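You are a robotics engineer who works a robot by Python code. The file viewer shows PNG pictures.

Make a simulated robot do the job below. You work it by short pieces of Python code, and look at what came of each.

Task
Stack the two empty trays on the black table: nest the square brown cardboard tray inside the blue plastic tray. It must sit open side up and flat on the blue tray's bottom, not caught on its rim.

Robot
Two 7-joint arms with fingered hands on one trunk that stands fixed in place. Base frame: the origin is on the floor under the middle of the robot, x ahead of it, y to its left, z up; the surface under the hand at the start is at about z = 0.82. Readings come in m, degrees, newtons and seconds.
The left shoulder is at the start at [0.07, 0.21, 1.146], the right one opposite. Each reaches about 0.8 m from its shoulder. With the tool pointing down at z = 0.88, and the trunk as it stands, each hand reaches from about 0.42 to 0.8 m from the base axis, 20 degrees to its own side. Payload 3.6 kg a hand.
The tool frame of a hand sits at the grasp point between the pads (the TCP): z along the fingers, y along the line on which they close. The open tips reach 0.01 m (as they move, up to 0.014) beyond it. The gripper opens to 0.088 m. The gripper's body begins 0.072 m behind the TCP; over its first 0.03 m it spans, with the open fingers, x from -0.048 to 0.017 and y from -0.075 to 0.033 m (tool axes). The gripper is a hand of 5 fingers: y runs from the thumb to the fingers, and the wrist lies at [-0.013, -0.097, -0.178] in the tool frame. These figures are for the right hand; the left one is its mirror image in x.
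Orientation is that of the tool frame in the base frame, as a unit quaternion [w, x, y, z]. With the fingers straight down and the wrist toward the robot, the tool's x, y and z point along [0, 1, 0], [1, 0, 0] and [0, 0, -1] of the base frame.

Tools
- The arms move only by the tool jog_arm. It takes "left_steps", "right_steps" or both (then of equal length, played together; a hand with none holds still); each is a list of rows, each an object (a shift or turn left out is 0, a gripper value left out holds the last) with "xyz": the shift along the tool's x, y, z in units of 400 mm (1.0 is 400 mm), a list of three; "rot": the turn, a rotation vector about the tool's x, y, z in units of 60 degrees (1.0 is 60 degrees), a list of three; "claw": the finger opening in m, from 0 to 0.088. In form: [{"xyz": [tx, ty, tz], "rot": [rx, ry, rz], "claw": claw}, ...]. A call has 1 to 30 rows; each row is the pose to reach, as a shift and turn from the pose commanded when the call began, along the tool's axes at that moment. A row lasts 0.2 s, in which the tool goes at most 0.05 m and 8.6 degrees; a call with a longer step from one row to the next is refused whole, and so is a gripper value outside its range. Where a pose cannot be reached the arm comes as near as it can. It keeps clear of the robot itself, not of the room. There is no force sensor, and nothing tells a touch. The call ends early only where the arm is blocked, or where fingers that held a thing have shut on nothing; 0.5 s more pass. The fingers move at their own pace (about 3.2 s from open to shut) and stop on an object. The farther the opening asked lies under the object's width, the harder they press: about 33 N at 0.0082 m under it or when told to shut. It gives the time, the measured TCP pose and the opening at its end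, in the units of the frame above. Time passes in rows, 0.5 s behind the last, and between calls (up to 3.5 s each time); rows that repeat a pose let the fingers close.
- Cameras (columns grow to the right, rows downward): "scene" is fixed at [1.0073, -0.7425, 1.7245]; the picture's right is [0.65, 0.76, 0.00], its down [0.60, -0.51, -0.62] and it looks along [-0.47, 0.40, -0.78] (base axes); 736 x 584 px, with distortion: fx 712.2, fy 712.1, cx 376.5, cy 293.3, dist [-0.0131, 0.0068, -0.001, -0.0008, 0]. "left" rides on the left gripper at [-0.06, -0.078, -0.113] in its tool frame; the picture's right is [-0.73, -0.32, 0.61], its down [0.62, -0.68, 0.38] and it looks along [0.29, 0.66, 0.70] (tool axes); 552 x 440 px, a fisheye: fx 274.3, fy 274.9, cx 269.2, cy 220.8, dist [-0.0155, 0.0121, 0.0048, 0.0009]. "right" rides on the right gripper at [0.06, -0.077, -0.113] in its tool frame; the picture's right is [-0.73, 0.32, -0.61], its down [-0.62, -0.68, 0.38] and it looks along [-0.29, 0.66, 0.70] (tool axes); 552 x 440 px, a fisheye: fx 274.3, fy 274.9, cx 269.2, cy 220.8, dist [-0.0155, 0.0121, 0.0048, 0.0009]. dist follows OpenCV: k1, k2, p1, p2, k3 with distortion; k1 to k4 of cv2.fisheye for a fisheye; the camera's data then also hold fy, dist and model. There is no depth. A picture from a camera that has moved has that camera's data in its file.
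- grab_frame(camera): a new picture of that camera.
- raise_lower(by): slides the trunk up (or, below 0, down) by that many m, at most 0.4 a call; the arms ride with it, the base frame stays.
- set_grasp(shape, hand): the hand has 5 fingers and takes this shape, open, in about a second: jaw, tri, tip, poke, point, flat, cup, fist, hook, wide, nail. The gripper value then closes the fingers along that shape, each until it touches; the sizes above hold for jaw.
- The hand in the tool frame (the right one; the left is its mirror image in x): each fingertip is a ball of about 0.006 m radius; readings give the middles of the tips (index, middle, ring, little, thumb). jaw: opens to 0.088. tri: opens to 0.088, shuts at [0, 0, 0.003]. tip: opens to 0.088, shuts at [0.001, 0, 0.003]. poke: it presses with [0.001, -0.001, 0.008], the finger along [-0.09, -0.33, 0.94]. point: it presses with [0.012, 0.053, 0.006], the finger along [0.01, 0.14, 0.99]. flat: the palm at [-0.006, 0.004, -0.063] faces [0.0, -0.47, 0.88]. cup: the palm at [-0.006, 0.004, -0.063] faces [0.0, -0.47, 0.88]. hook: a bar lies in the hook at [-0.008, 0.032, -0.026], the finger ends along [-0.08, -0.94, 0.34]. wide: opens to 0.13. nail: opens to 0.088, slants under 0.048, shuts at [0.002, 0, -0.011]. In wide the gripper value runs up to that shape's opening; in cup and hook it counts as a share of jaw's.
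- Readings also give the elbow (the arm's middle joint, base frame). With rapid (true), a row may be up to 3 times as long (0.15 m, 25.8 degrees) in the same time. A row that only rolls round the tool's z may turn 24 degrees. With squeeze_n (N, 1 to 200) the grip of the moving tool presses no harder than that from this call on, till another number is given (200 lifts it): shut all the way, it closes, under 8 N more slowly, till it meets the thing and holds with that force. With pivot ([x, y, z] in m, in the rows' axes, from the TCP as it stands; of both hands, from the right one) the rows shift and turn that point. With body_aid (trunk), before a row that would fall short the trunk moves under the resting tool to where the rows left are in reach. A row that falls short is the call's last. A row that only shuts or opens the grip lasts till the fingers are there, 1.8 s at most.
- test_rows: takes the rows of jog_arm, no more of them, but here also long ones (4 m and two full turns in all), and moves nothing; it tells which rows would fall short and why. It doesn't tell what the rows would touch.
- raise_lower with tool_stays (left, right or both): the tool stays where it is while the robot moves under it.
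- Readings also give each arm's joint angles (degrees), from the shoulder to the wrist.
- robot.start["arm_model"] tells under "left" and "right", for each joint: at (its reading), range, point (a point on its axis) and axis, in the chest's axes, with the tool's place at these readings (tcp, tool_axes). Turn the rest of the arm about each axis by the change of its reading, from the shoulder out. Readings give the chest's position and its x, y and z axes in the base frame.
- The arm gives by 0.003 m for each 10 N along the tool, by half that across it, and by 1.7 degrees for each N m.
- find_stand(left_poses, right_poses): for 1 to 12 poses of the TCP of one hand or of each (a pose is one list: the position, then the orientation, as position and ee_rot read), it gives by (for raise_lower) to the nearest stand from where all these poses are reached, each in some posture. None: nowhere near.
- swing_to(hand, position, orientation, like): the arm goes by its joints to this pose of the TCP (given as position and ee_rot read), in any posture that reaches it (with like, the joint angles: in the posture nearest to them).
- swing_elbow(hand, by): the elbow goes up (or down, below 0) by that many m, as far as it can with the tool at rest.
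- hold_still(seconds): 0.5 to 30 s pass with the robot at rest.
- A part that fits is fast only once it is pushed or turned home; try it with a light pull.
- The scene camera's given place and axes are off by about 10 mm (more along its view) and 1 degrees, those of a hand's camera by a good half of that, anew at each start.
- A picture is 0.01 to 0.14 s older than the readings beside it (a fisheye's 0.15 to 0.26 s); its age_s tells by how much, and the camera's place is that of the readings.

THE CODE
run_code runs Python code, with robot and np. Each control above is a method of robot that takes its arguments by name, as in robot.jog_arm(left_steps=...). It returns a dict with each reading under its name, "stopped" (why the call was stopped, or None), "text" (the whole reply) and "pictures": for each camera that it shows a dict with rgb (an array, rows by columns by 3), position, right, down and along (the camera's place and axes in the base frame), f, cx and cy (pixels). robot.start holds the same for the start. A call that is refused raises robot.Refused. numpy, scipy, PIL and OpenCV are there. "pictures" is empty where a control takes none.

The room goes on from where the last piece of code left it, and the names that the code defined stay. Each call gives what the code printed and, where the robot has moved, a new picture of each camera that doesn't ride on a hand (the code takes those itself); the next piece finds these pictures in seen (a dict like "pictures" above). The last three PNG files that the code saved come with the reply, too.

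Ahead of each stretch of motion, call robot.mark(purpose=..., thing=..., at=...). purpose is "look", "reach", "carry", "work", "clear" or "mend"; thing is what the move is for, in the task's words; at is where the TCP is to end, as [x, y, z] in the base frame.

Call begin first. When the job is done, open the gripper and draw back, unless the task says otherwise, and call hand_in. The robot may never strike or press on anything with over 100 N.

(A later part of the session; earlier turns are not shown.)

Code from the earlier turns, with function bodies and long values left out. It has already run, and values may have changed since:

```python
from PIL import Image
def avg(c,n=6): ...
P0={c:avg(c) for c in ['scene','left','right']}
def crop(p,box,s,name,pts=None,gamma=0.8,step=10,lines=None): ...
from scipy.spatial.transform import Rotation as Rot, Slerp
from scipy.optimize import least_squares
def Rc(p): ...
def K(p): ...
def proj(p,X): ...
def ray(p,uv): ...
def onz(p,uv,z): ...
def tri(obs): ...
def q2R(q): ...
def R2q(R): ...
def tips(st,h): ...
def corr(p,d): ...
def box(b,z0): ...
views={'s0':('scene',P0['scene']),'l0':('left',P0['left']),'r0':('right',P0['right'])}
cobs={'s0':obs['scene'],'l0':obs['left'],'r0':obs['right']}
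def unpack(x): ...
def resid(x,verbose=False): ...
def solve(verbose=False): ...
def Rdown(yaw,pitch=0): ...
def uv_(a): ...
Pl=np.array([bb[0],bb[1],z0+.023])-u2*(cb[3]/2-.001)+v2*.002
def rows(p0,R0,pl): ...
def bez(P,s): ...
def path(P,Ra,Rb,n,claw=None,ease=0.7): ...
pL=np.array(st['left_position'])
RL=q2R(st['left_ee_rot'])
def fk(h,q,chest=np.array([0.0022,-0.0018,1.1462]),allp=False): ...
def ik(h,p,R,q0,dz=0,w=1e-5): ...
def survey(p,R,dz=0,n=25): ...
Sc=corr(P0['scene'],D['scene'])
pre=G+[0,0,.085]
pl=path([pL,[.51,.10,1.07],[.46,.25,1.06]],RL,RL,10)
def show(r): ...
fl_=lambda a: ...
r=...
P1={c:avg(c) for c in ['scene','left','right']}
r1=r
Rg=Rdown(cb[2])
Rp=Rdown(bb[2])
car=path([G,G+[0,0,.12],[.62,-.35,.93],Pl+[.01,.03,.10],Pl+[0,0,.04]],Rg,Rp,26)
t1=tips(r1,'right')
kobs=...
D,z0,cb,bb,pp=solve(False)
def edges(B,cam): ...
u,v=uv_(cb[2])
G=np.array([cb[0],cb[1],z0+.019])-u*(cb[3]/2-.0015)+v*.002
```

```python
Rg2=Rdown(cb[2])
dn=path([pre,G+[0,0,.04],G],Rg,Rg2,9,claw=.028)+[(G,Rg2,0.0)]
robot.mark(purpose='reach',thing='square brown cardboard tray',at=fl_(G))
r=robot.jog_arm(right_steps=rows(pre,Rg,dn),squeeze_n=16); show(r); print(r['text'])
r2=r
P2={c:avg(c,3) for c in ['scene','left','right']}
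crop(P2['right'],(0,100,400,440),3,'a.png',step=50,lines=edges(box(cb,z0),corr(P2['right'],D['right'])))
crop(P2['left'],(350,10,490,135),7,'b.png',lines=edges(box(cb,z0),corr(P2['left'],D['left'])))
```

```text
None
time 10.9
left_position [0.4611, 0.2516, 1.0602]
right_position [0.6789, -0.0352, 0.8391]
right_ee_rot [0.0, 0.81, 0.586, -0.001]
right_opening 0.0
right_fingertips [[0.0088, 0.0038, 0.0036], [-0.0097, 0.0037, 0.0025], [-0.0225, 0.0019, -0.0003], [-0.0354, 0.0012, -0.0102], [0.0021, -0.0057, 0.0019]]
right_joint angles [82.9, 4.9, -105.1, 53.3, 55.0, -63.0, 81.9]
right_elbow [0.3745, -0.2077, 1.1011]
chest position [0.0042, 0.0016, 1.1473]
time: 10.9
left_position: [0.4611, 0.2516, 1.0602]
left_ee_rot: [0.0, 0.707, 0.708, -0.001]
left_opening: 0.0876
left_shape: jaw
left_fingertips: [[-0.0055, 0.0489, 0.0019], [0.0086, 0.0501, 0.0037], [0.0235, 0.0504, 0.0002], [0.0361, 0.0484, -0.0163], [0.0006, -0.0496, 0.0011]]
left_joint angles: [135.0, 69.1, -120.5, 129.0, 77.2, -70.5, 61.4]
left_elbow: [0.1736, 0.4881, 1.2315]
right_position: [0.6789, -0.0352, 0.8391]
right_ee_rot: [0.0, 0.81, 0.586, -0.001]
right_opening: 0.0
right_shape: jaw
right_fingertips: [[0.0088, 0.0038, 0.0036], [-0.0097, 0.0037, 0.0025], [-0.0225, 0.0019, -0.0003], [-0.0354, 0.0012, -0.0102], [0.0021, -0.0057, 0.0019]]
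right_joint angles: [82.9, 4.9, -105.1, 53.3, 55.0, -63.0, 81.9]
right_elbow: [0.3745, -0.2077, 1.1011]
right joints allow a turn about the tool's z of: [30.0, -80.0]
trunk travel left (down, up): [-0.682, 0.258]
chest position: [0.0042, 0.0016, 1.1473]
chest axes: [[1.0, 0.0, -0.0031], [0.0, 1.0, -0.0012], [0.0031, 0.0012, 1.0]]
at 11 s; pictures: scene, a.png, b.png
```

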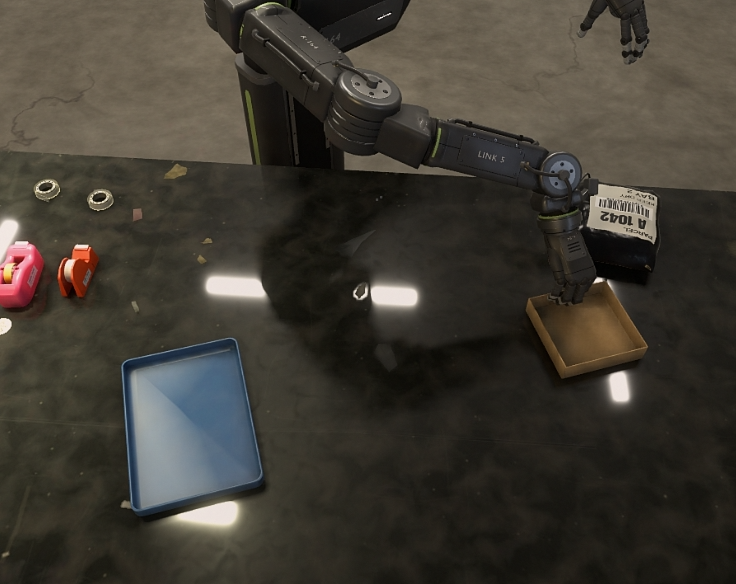

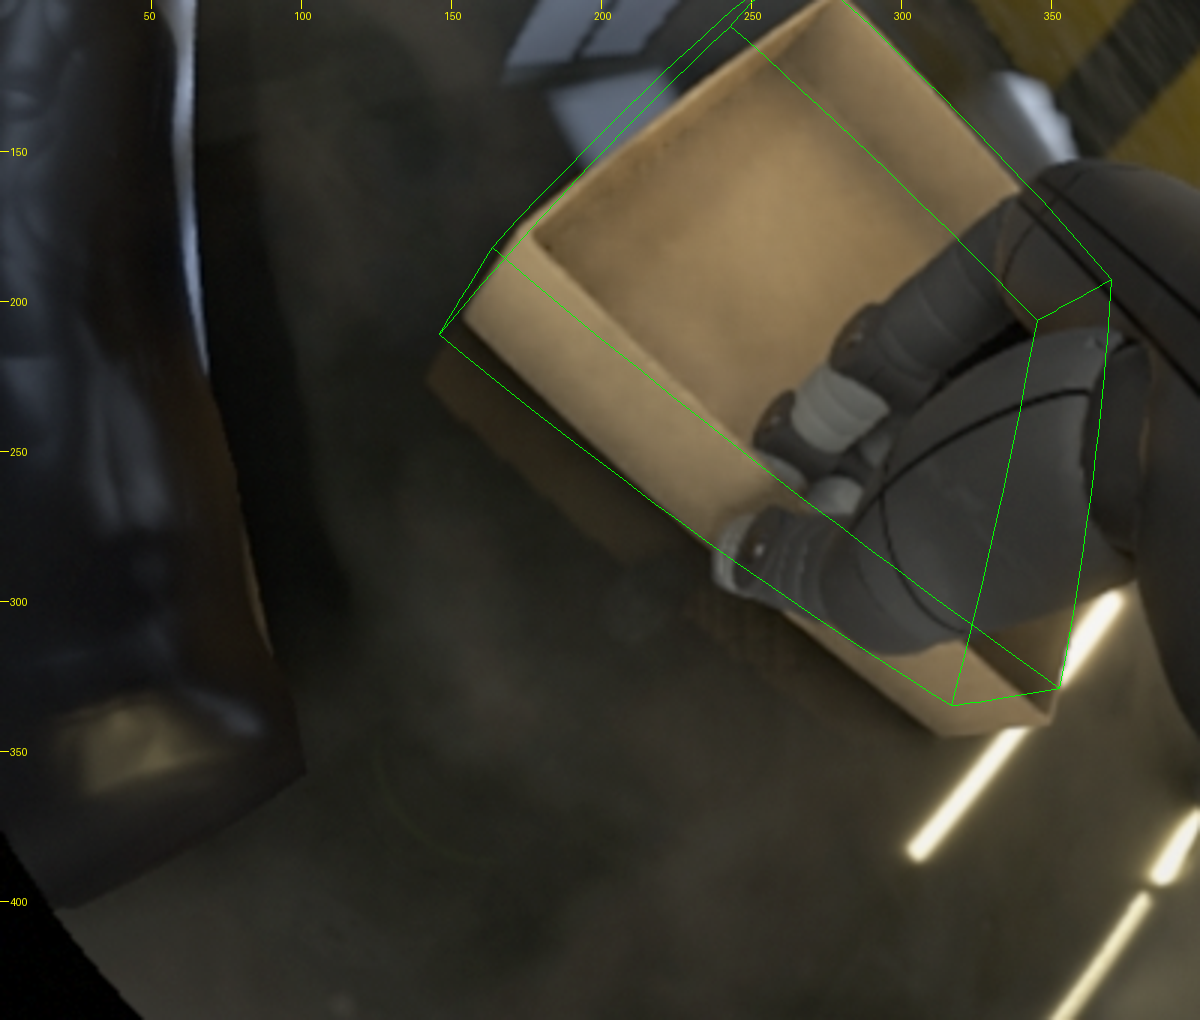

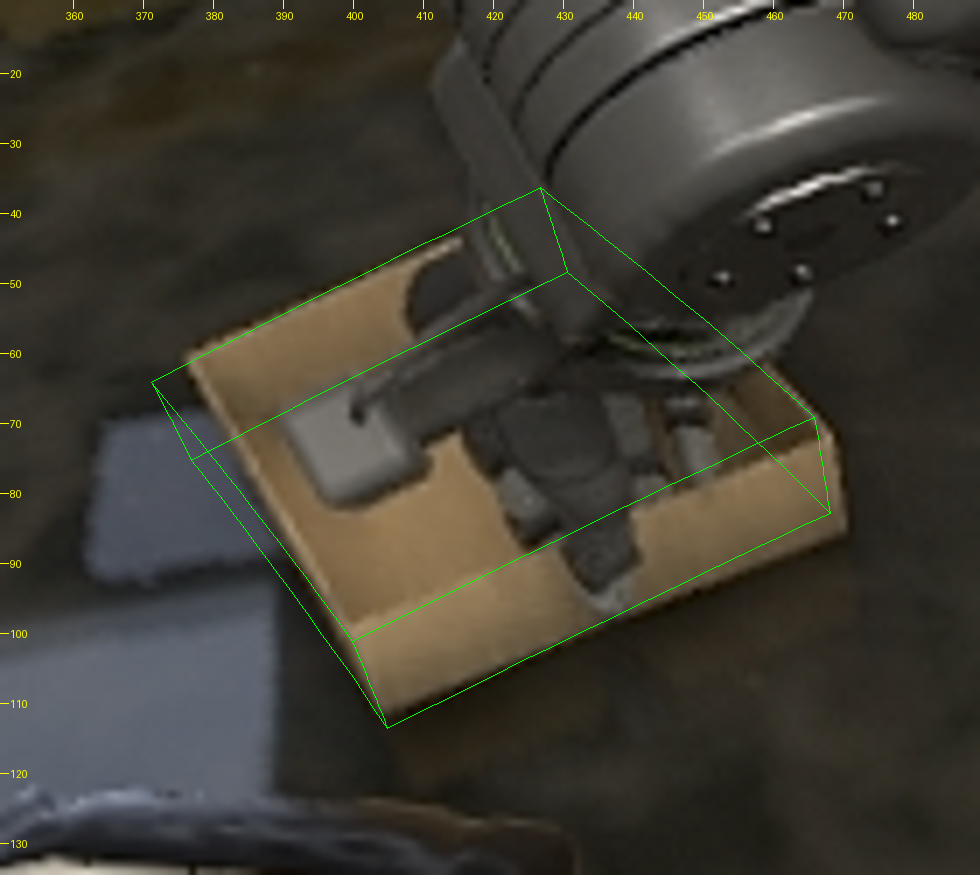

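```python
crop(P2['scene'],(515,270,660,390),8,'a.png')
crop(P2['right'],(140,85,365,360),4,'b.png')
```

```text
at 11 s; pictures: a.png, b.png
```

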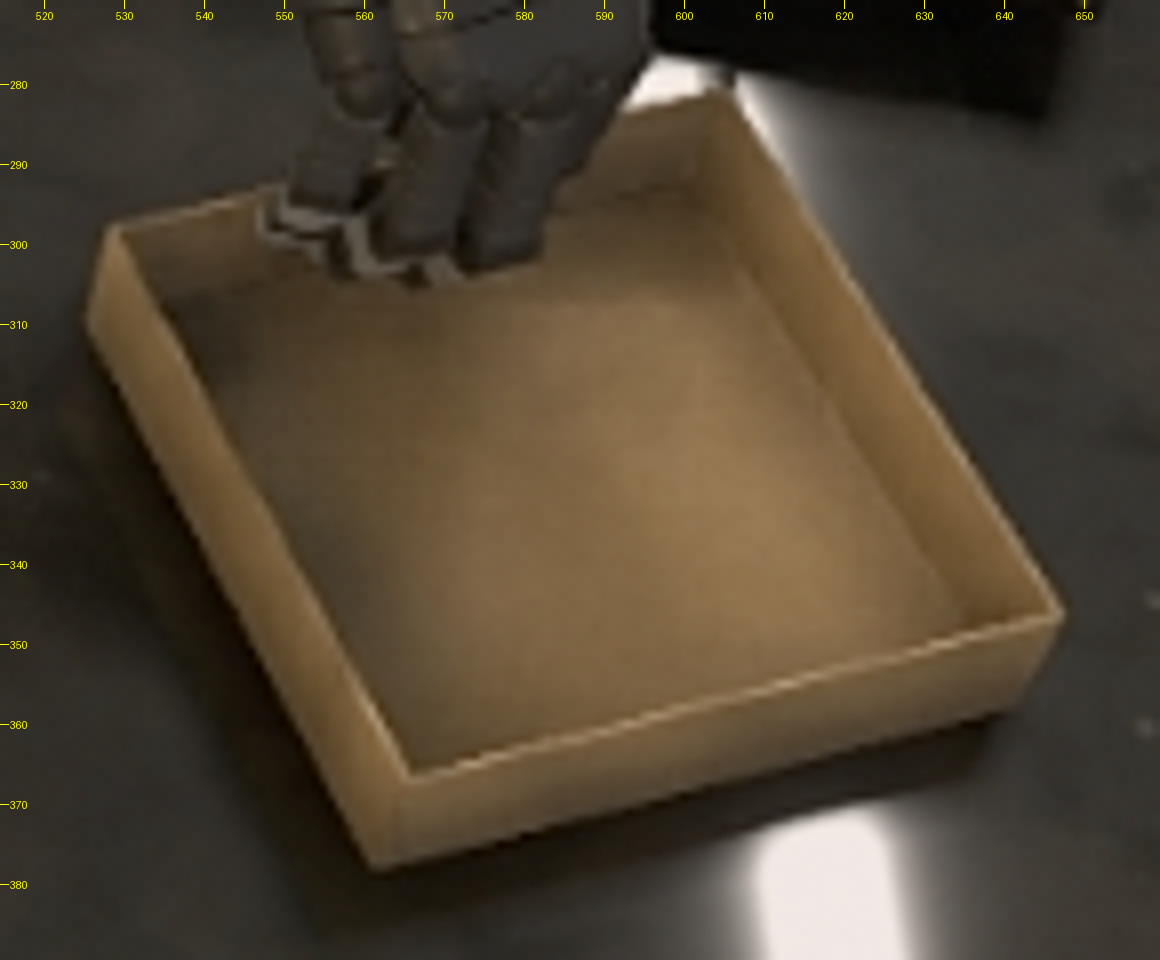

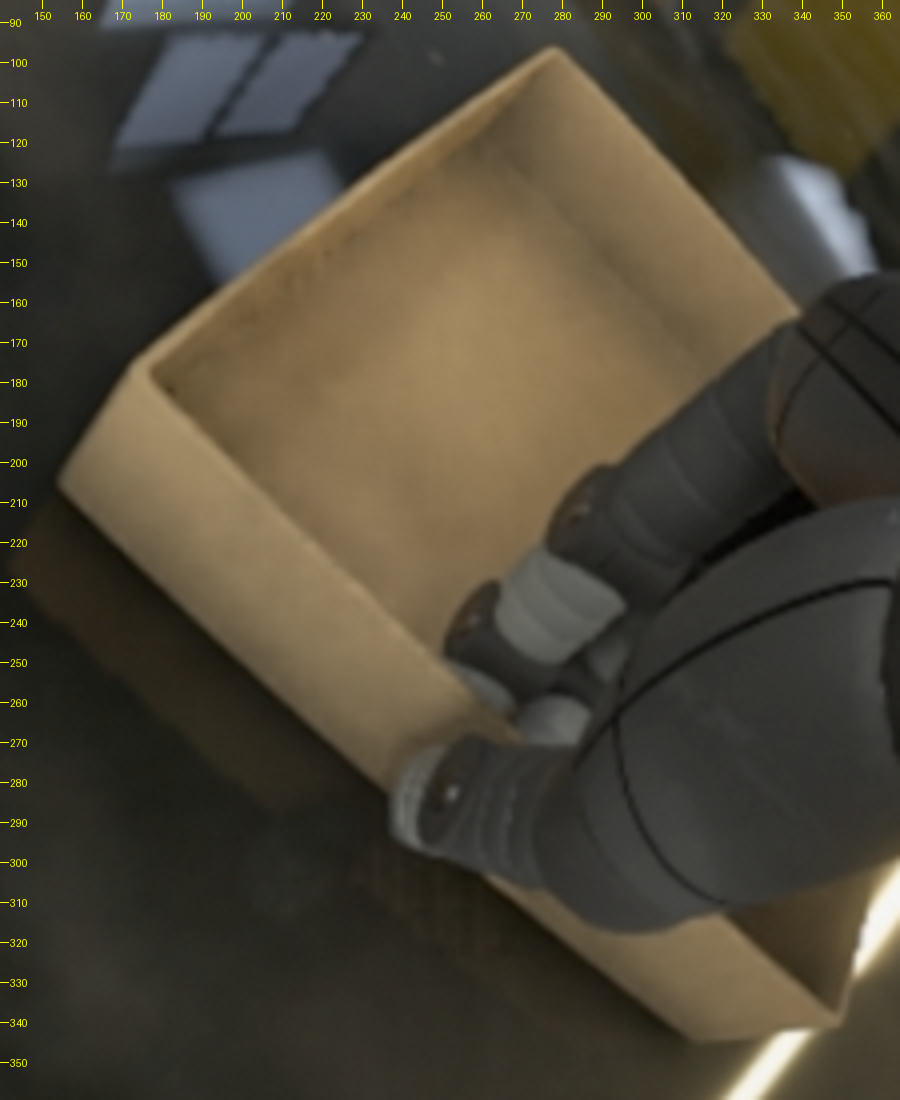

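```python
LB=box([0,0,0,cb[3],cb[4],cb[5]],0)
def posed(c,R): return {k:c+R@x for k,x in LB.items()}
def fitpose(ob,c0,R0):
    def f(x):
        B=posed(x[:3],Rot.from_rotvec(x[3:]).as_matrix())
        return np.concatenate([proj(cam,B[k])[0]-uv for cam,o in ob for k,uv in o.items()])
    s=least_squares(f,np.r_[c0,Rot.from_matrix(R0).as_rotvec()],x_scale=.01)
    R=Rot.from_rotvec(s.x[3:]); print('centre',s.x[:3],'yaw,pitch,roll',R.as_euler('ZYX',degrees=True),'rms',np.sqrt(np.mean(s.fun**2))); return s.x[:3],R.as_matrix()
Sc=corr(P0['scene'],D['scene'])
Rz=lambda a:Rot.from_euler('z',a).as_matrix()
hob={'C':(278,94.8),'D':(172.3,175.5),'d':(153.3,205.5),'A':(349.7,341),'a':(312.5,345)}
c2,R2=fitpose([(Sc,{'A':(528,297.5),'B':(565.2,367),'C':(647.8,346.2),'D':(605,280),'a':(524.8,309.5),'b':(561.2,378.8),'c':(641.3,358)}),(corr(P2['right'],D['right']),hob)],np.array([cb[0],cb[1],z0]),Rz(cb[2]))
pm,Rm=np.array(r2['right_position']),q2R(r2['right_ee_rot'])
ct,Rt=Rm.T@(c2-pm),Rm.T@R2; print(ct)
yaw2=Rot.from_matrix(R2).as_euler('ZYX')[0]
Rp=Rz(bb[2]-yaw2)@Rg2
cB=np.array([bb[0],bb[1],z0+.003]); Pl=cB-Rp@ct; print(Pl)
hov=Pl+[0,0,.04]
car=path([G,G+[0,0,.13],[.62,-.33,.93],hov+[.01,.03,.06],hov],Rg2,Rp,26)
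for p,_,_ in car: print(p)
print(robot.test_rows(right_steps=rows(G,Rg2,car+[(Pl,Rp,None)]))['text'])
```

```text
centre [ 0.7373 -0.0644  0.8192] yaw,pitch,roll [-24.1836   0.08    -0.2099] rms 0.682298203904267
[-0.0094  0.0646  0.0199]
[ 0.4195 -0.5795  0.8424]
[ 0.6791 -0.0361  0.8481]
[ 0.6784 -0.0393  0.861 ]
[ 0.6765 -0.0472  0.8757]
[ 0.6731 -0.0608  0.8898]
[ 0.6679 -0.0794  0.9017]
[ 0.6611 -0.1018  0.9112]
[ 0.6529 -0.127   0.9185]
[ 0.6435 -0.1542  0.9241]
[ 0.6328 -0.183   0.9281]
[ 0.621  -0.2128  0.931 ]
[ 0.6081 -0.2433  0.9328]
[ 0.5945 -0.2741  0.9338]
[ 0.58   -0.305   0.9341]
[ 0.565  -0.3355  0.9337]
[ 0.5495 -0.3655  0.9327]
[ 0.5337 -0.3946  0.9312]
[ 0.5179 -0.4226  0.9291]
[ 0.5023 -0.4492  0.9266]
[ 0.4871 -0.4741  0.9235]
[ 0.4725 -0.4971  0.9199]
[ 0.4589 -0.518   0.9156]
[ 0.4466 -0.5364  0.9105]
[ 0.436  -0.5523  0.9046]
[ 0.4276 -0.565   0.8977]
[ 0.422  -0.5743  0.89  ]
[ 0.4195 -0.5795  0.8824]
every row is in reach
right fingertips at the last pose, as now bent (base frame): [[0.426, -0.573, 0.838], [0.42, -0.59, 0.84], [0.414, -0.602, 0.842], [0.409, -0.614, 0.852], [0.414, -0.576, 0.84]]
at 11 s; pictures: scene
```

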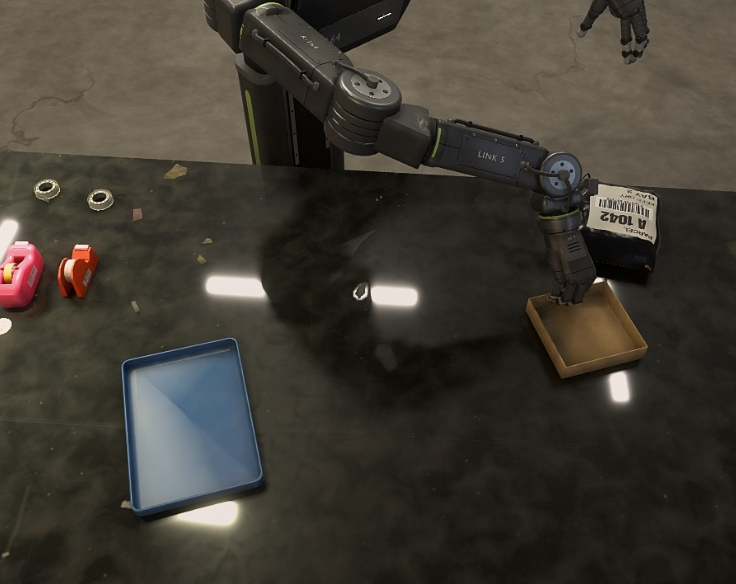

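```python
robot.mark(purpose='carry',thing='square brown cardboard tray',at=fl_(Pl))
up=G+[-.004,-.014,.045]
r=robot.jog_arm(right_steps=rows(G,Rg2,path([G,G+[0,0,.03],up],Rg2,Rg2,5))); show(r); r3=r
P3={c:avg(c,3) for c in ['scene','right']}
def held(r):
    pm,Rm=np.array(r['right_position']),q2R(r['right_ee_rot']); return pm+Rm@ct,Rm@Rt
crop(P3['right'],(130,75,375,370),4,'a.png',lines=edges(posed(*held(r)),corr(P3['right'],D['right'])))
crop(P3['scene'],(505,250,665,385),7,'b.png',lines=edges(posed(*held(r)),Sc))
```

```text
None
time 12.6
left_position [0.4611, 0.2517, 1.0602]
right_position [0.6751, -0.049, 0.8831]
right_ee_rot [0.0, 0.81, 0.586, -0.001]
right_opening 0.0
right_fingertips [[0.0102, 0.0022, 0.0036], [-0.0087, 0.0029, 0.0024], [-0.024, 0.0022, 0.0008], [-0.0354, 0.0014, -0.0102], [0.0019, -0.0081, 0.0028]]
right_joint angles [88.5, 9.7, -105.0, 61.7, 58.0, -66.7, 82.3]
right_elbow [0.3763, -0.2328, 1.1294]
chest position [0.0029, 0.0012, 1.1449]
at 13 s; pictures: scene, a.png, b.png
```

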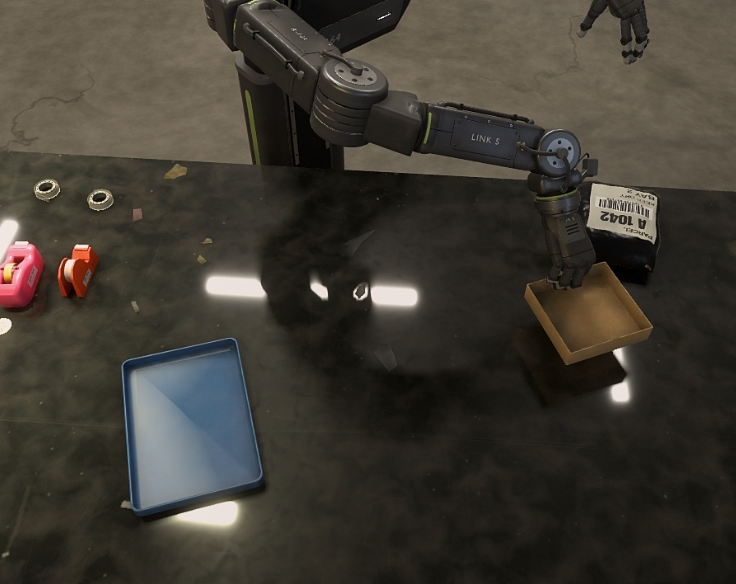

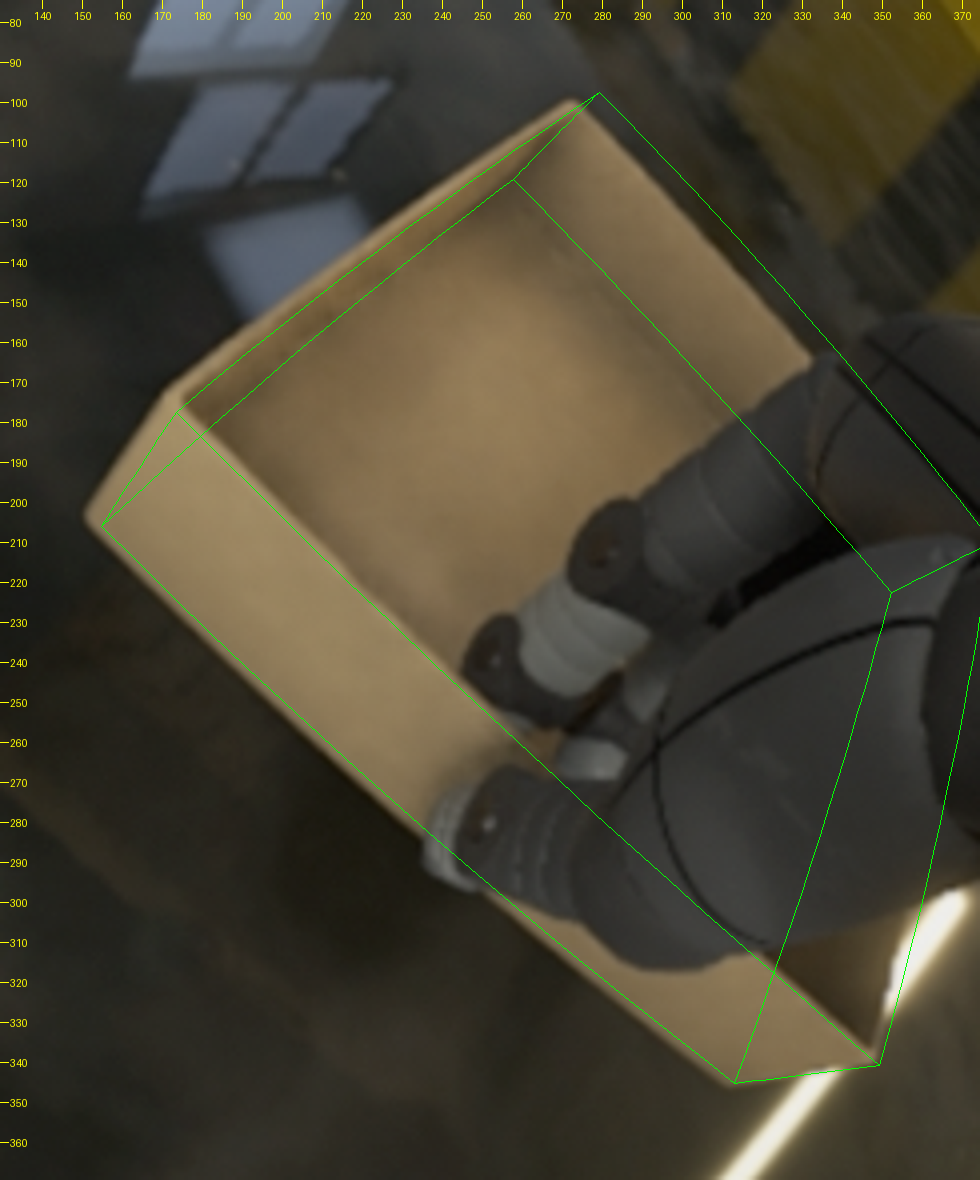

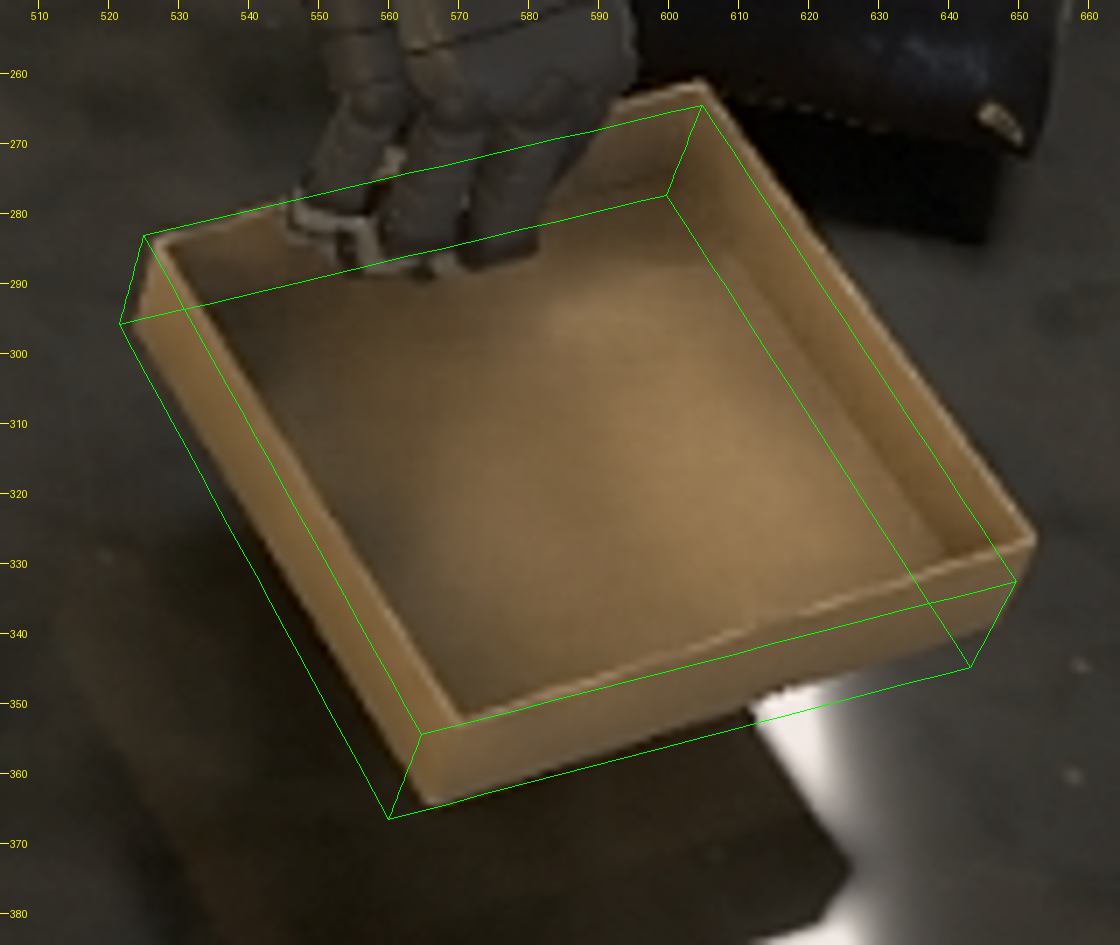

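```python
hob={'C':(272.5,98.3),'D':(170.8,172),'d':(149.8,203.3),'A':(348.3,339),'a':(311.5,345.3)}
c3,R3=fitpose([(Sc,{'A':(526.3,284),'B':(569.8,353),'C':(652.7,326.5),'D':(604.7,260.5),'a':(523.2,296.3),'b':(565.5,365),'c':(646.3,339)}),(corr(P3['right'],D['right']),hob)],*held(r3))
pm,Rm=np.array(r3['right_position']),q2R(r3['right_ee_rot'])
ct,Rt=Rm.T@(c3-pm),Rm.T@R3
Rp=Rz(bb[2])@Rt.T; Pl=cB-Rp@ct; hov=Pl+[0,0,.04]; print(ct,Pl,Rp[:,2])
car=path([up,up+[-.008,-.04,.05],[.62,-.33,.93],hov+[.01,.03,.06],hov],Rg2,Rp,24)
t=robot.test_rows(right_steps=rows(up,Rg2,car+[(Pl,Rp,None)]))['text']; print(t)
if t.startswith('every') and Rp[2,2]<-.99:
    robot.mark(purpose='carry',thing='square brown cardboard tray',at=fl_(Pl))
    r=robot.jog_arm(right_steps=rows(up,Rg2,car)); show(r); r4=r
    P4={c:avg(c,4) for c in ['scene','right']}
    Rr=corr(P4['right'],D['right'])
    crop(P4['right'],(60,60,420,440),3,'a.png',step=20,lines=edges(posed(*held(r)),Rr)+edges(box(bb,z0),Rr)[:4])
    crop(P4['scene'],(100,310,280,528),5,'b.png',lines=edges(posed(*held(r)),Sc)+edges(box(bb,z0),Sc)[:4])
```

```text
centre [ 0.7325 -0.0723  0.8639] yaw,pitch,roll [-22.1961   2.4776   2.0881] rms 1.5790710818935183
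[-0.0042  0.0618  0.0192] [ 0.421  -0.5823  0.8391] [ 0.022  -0.0524 -0.9984]
every row is in reach
right fingertips at the last pose, as now bent (base frame): [[0.427, -0.573, 0.836], [0.42, -0.592, 0.838], [0.414, -0.605, 0.839], [0.409, -0.615, 0.851], [0.414, -0.578, 0.836]]
None
time 18.7
left_position [0.4616, 0.2498, 1.0607]
right_position [0.422, -0.5827, 0.8798]
right_ee_rot [0.027, 0.823, 0.567, -0.005]
right_opening 0.0
right_fingertips [[0.0058, 0.0025, 0.0029], [-0.0104, 0.0029, 0.0038], [-0.0234, 0.0016, -0.0005], [-0.0359, 0.0045, -0.0115], [-0.0026, -0.0023, -0.0002]]
right_joint angles [99.7, 100.8, -114.3, 99.0, 63.7, -40.8, 31.6]
right_elbow [0.0419, -0.5155, 1.1278]
chest position [0.0016, -0.0011, 1.147]
at 19 s; pictures: scene, a.png, b.png
```

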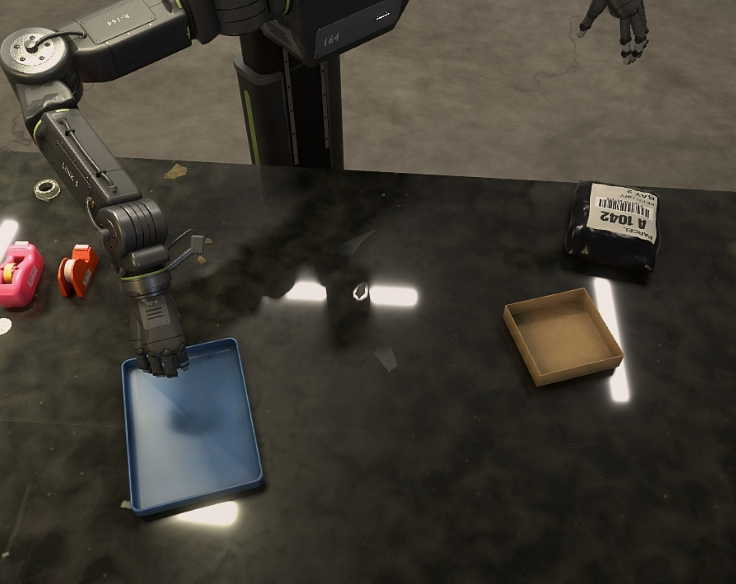

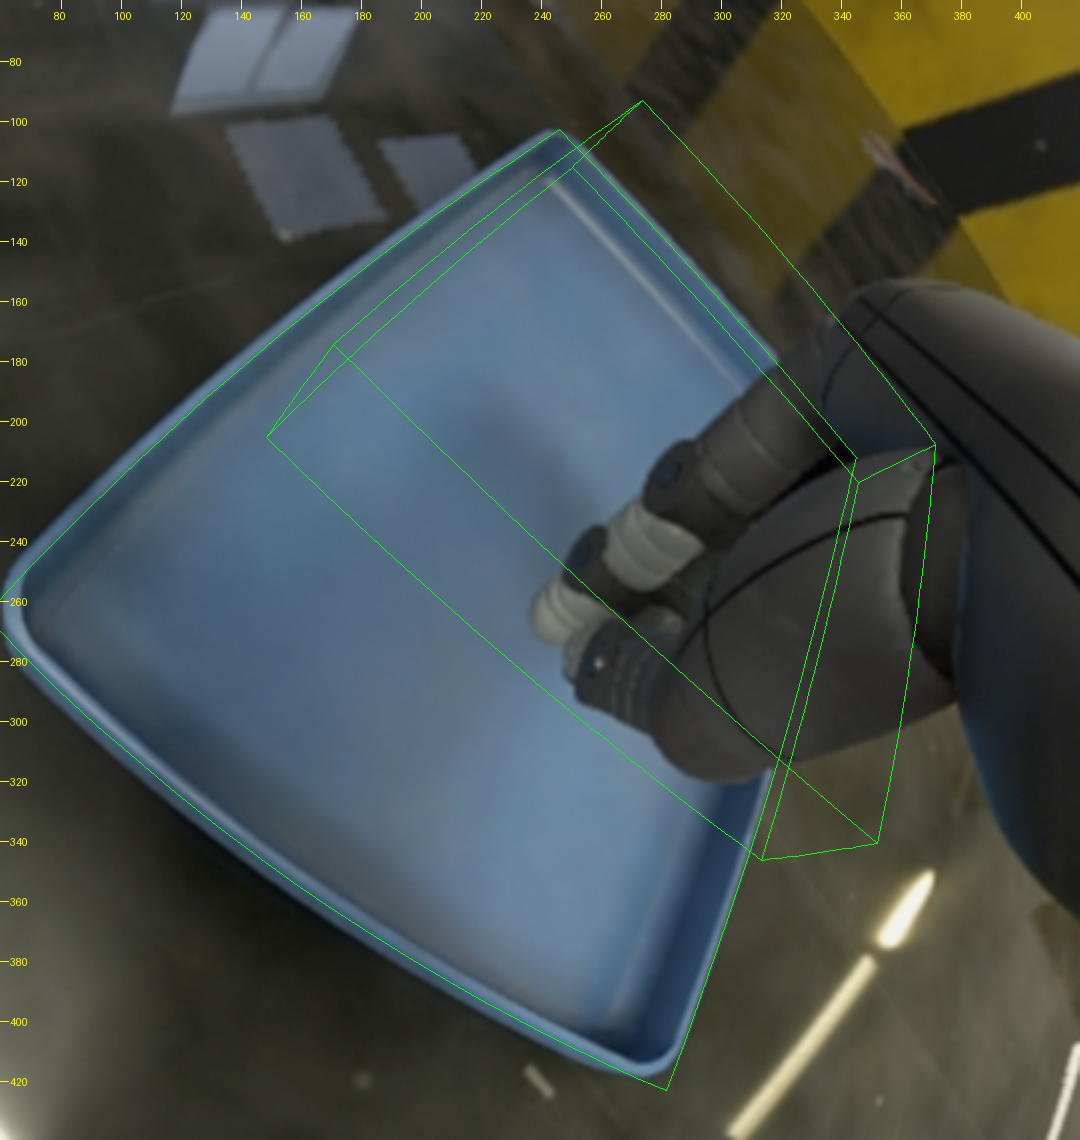

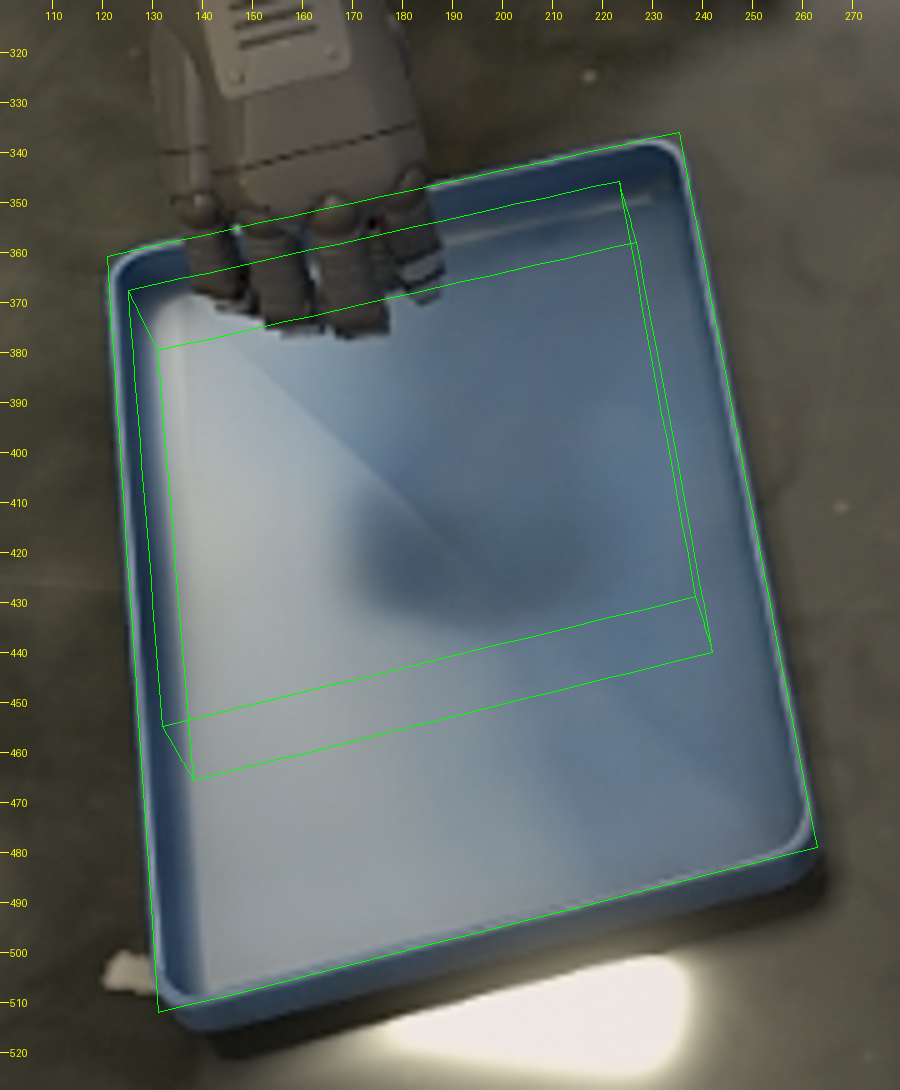

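```python
print(r3['text']);print(r4['text'])
print([P3[c]['age_s'] for c in P3],[P2[c]['age_s'] for c in P2])
fitpose([(Sc,{'A':(526.3,284),'B':(569.8,353),'C':(652.7,326.5),'D':(604.7,260.5),'a':(523.2,296.3),'b':(565.5,365),'c':(646.3,339)})],c3,R3)
fitpose([(corr(P3['right'],D['right']),hob)],c3,R3)
P4['left']=avg('left',4)
crop(P4['scene'],(495,278,640,398),8,'a.png')
crop(P4['left'],(370,10,500,125),8,'b.png')
ims=[]
for P in (P2,P3,P4):
    crop(P['right'],(215,200,315,320),5,'/tmp/t.png',gamma=.6); ims.append(np.array(Image.open('/tmp/t.png')))
Image.fromarray(np.hstack(ims)).save('c.png')
```

```text
time: 12.6
left_position: [0.4611, 0.2517, 1.0602]
left_ee_rot: [0.0, 0.707, 0.708, -0.001]
left_opening: 0.0876
left_shape: jaw
left_fingertips: [[-0.0055, 0.0489, 0.0019], [0.0086, 0.0501, 0.0037], [0.0235, 0.0504, 0.0002], [0.0361, 0.0484, -0.0163], [0.0006, -0.0496, 0.0011]]
left_joint angles: [135.0, 69.1, -120.4, 129.0, 77.3, -70.5, 61.4]
left_elbow: [0.1748, 0.4895, 1.2285]
right_position: [0.6751, -0.049, 0.8831]
right_ee_rot: [0.0, 0.81, 0.586, -0.001]
right_opening: 0.0
right_shape: jaw
right_fingertips: [[0.0102, 0.0022, 0.0036], [-0.0087, 0.0029, 0.0024], [-0.024, 0.0022, 0.0008], [-0.0354, 0.0014, -0.0102], [0.0019, -0.0081, 0.0028]]
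right_joint angles: [88.5, 9.7, -105.0, 61.7, 58.0, -66.7, 82.3]
right_elbow: [0.3763, -0.2328, 1.1294]
right joints allow a turn about the tool's z of: [40.0, -90.0]
trunk travel left (down, up): [-0.682, 0.258]
chest position: [0.0029, 0.0012, 1.1449]
chest axes: [[1.0, 0.0, -0.0031], [0.0, 1.0, -0.0012], [0.0031, 0.0012, 1.0]]
time: 18.7
left_position: [0.4616, 0.2498, 1.0607]
left_ee_rot: [-0.001, 0.707, 0.708, 0.0]
left_opening: 0.0876
left_shape: jaw
left_fingertips: [[-0.0055, 0.0489, 0.0019], [0.0086, 0.0501, 0.0037], [0.0235, 0.0504, 0.0002], [0.0361, 0.0484, -0.0163], [0.0006, -0.0496, 0.0011]]
left_joint angles: [135.7, 68.7, -121.5, 128.7, 77.4, -70.0, 61.4]
left_elbow: [0.1759, 0.4878, 1.2304]
right_position: [0.422, -0.5827, 0.8798]
right_ee_rot: [0.027, 0.823, 0.567, -0.005]
right_opening: 0.0
right_shape: jaw
right_fingertips: [[0.0058, 0.0025, 0.0029], [-0.0104, 0.0029, 0.0038], [-0.0234, 0.0016, -0.0005], [-0.0359, 0.0045, -0.0115], [-0.0026, -0.0023, -0.0002]]
right_joint angles: [99.7, 100.8, -114.3, 99.0, 63.7, -40.8, 31.6]
right_elbow: [0.0419, -0.5155, 1.1278]
right joints allow a turn about the tool's z of: [60.0, -90.0]
trunk travel left (down, up): [-0.682, 0.258]
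chest position: [0.0016, -0.0011, 1.147]
chest axes: [[1.0, 0.0, -0.0016], [0.0, 1.0, 0.0007], [0.0016, -0.0007, 1.0]]
[0.131, 0.229] [0.133, 0.246, 0.231]
centre [ 0.7317 -0.0683  0.8596] yaw,pitch,roll [-21.7008  -0.2839   1.5364] rms 0.20022770943037743
centre [ 0.7327 -0.0743  0.8615] yaw,pitch,roll [-23.7163   3.1725   0.515 ] rms 0.21148386588504064
at 19 s; pictures: b.png, t.png, c.png
```

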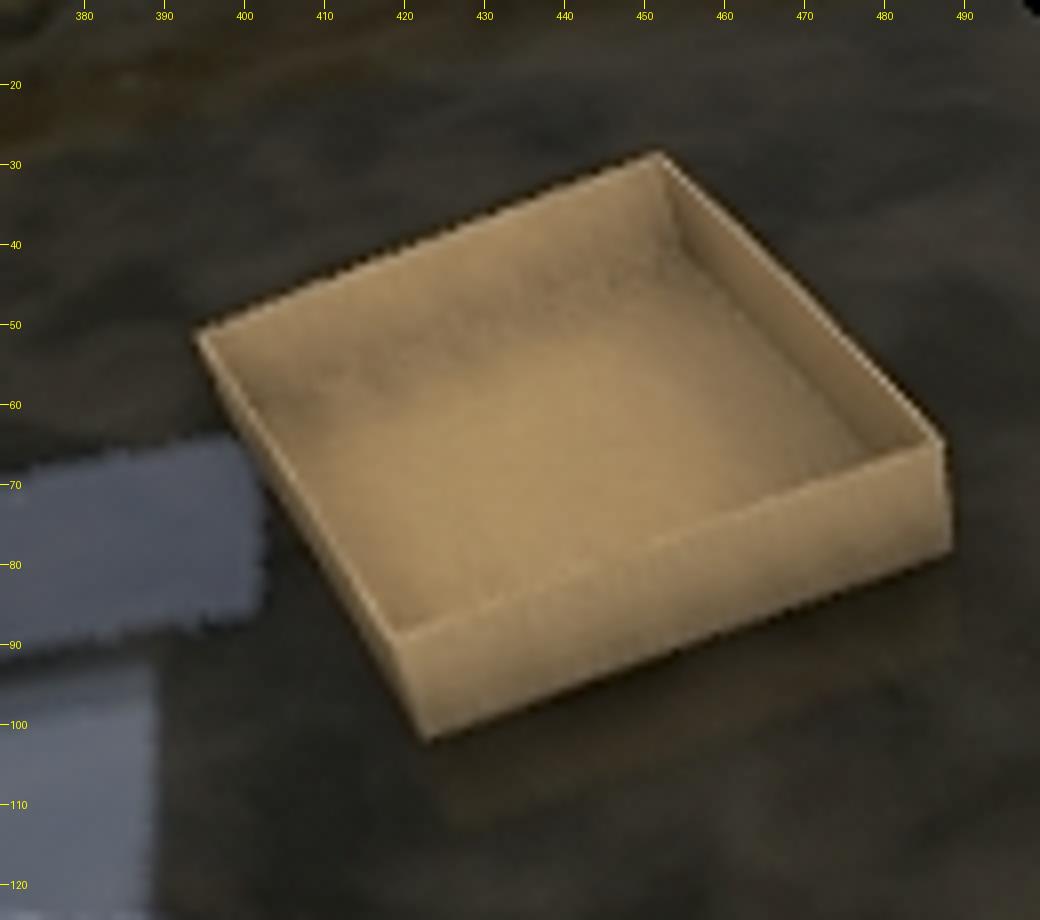

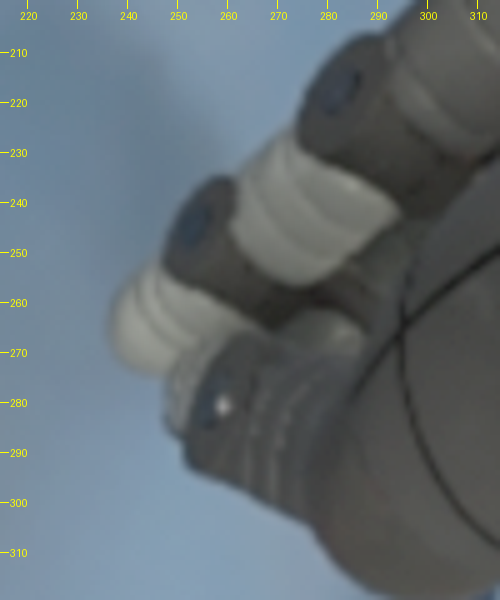

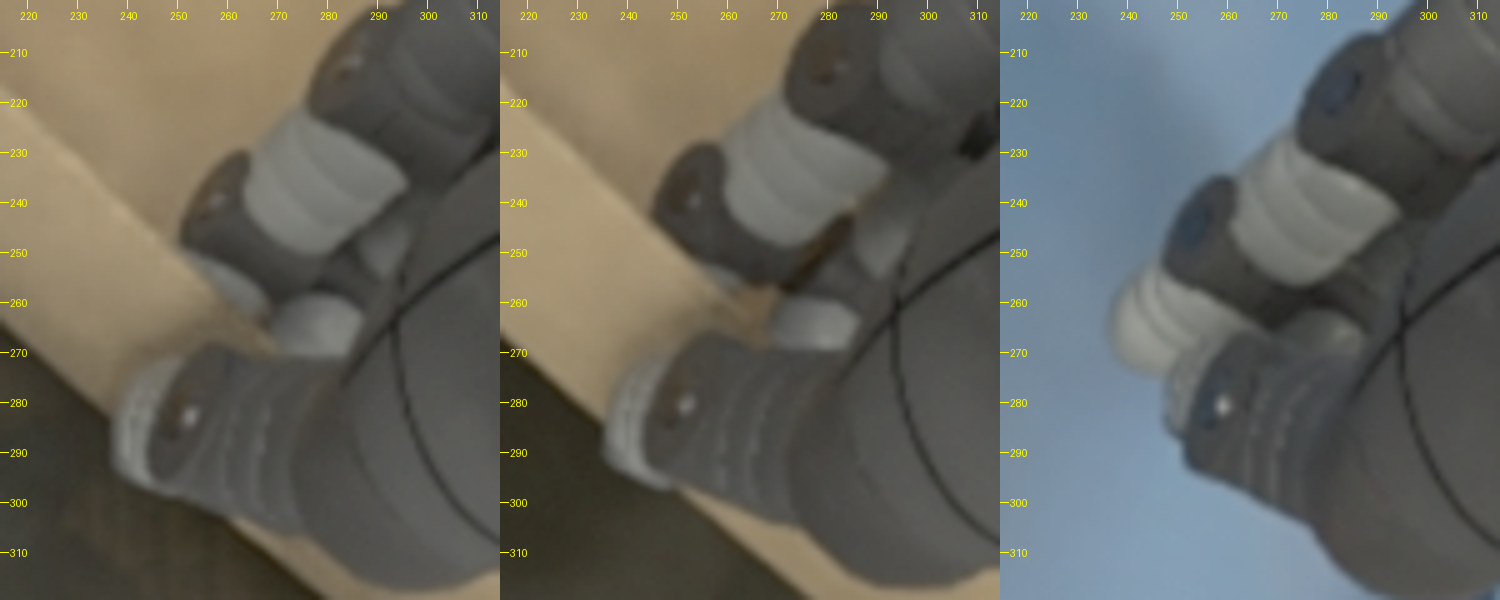

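View /workdir/runs/start0/a.png

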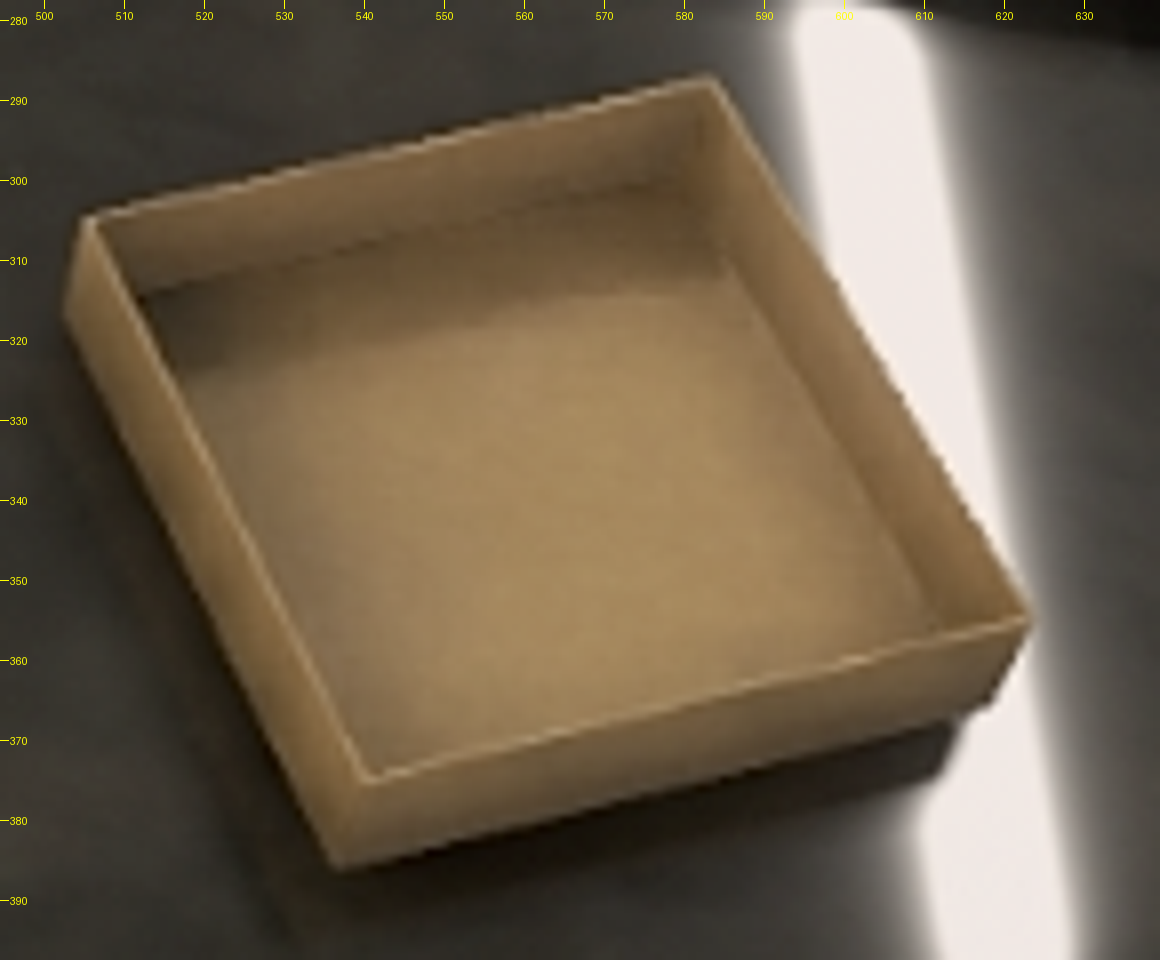

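```python
c4,R4=fitpose([(Sc,{'A':(504.8,304.4),'B':(540.4,375.2),'C':(623.4,354.6),'D':(583.5,286.5),'a':(502,316.5),'b':(536.8,386.7),'c':(617.8,366.2)}),
 (corr(P4['left'],D['left']),{'A':(487.5,64.5),'a':(488.6,78),'B':(452,28),'C':(393.3,51.2),'D':(418.7,89.5),'d':(422.7,102.3)})],c2,R2)
yaw4=Rot.from_matrix(R4).as_euler('ZYX')[0]
u,v=uv_(yaw4); G2=np.array([c4[0],c4[1],z0+.016])-u*(cb[3]/2-.002)+v*.001; Rg3=Rdown(yaw4); print(G2)
pre2=G2+[0,0,.04]
back=path([hov,hov+[.01,.03,.06],[.62,-.33,.93],pre2+[-.008,-.04,.06],pre2],Rp,Rg3,18,claw=.022)
print(robot.test_rows(right_steps=rows(hov,Rp,back+[(G2,Rg3,None)]))['text'])
```

```text
centre [ 0.7233 -0.1033  0.821 ] yaw,pitch,roll [-25.1979  -0.161   -0.2353] rms 0.5052504380256682
[ 0.6646 -0.0746  0.8356]
every row is in reach
right fingertips at the last pose, as now bent (base frame): [[0.669, -0.07, 0.833], [0.663, -0.085, 0.833], [0.656, -0.096, 0.836], [0.653, -0.109, 0.847], [0.662, -0.076, 0.836]]
at 19 s; pictures: scene
```

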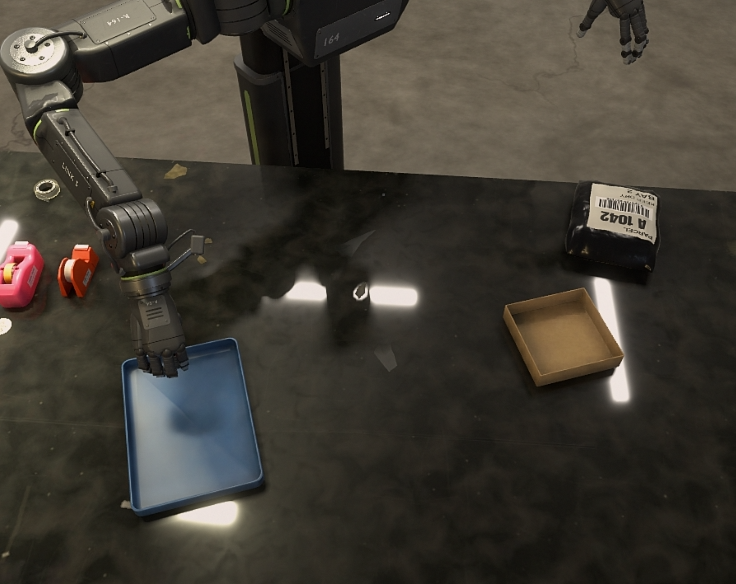

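```python
robot.mark(purpose='mend',thing='square brown cardboard tray',at=fl_(G2))
r=robot.set_grasp(shape='tri',hand='right'); show(r)
r=robot.jog_arm(right_steps=rows(hov,Rp,back),squeeze_n=200); show(r); r5=r
P5={c:avg(c,3) for c in ['scene','right']}
c4f=np.array([c4[0],c4[1],z0])
crop(P5['right'],(100,90,370,370),4,'a.png',lines=edges(posed(c4f,Rz(yaw4)),corr(P5['right'],D['right'])))
crop(P5['scene'],(485,210,645,395),6,'b.png',gamma=.6)
```

```text
None
time 19.6
left_position [0.4615, 0.2498, 1.0608]
right_position [0.4221, -0.5825, 0.8799]
right_ee_rot [0.027, 0.823, 0.567, -0.005]
right_opening 0.0813
right_fingertips [[0.009, 0.0465, 0.0032], [-0.0084, 0.0477, 0.0056], [-0.0198, -0.0073, -0.0454], [-0.0299, -0.0085, -0.0479], [-0.0011, -0.0489, 0.0009]]
right_joint angles [99.7, 100.8, -114.3, 99.0, 63.7, -40.8, 31.7]
right_elbow [0.0419, -0.5155, 1.1278]
chest position [0.0015, -0.0011, 1.147]
None
time 24.5
left_position [0.4606, 0.2511, 1.061]
right_position [0.6641, -0.0733, 0.8741]
right_ee_rot [0.0, 0.845, 0.535, 0.0]
right_opening 0.0211
right_fingertips [[0.0078, 0.0169, 0.0031], [-0.0079, 0.0174, 0.0029], [-0.0207, -0.0057, -0.0468], [-0.0318, -0.0073, -0.0517], [0.0003, -0.0183, 0.0031]]
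right_joint angles [87.8, 13.0, -105.0, 66.1, 55.6, -70.9, 89.9]
right_elbow [0.3762, -0.2539, 1.1259]
chest position [0.0035, -0.0004, 1.1464]
at 25 s; pictures: scene, a.png, b.png
```

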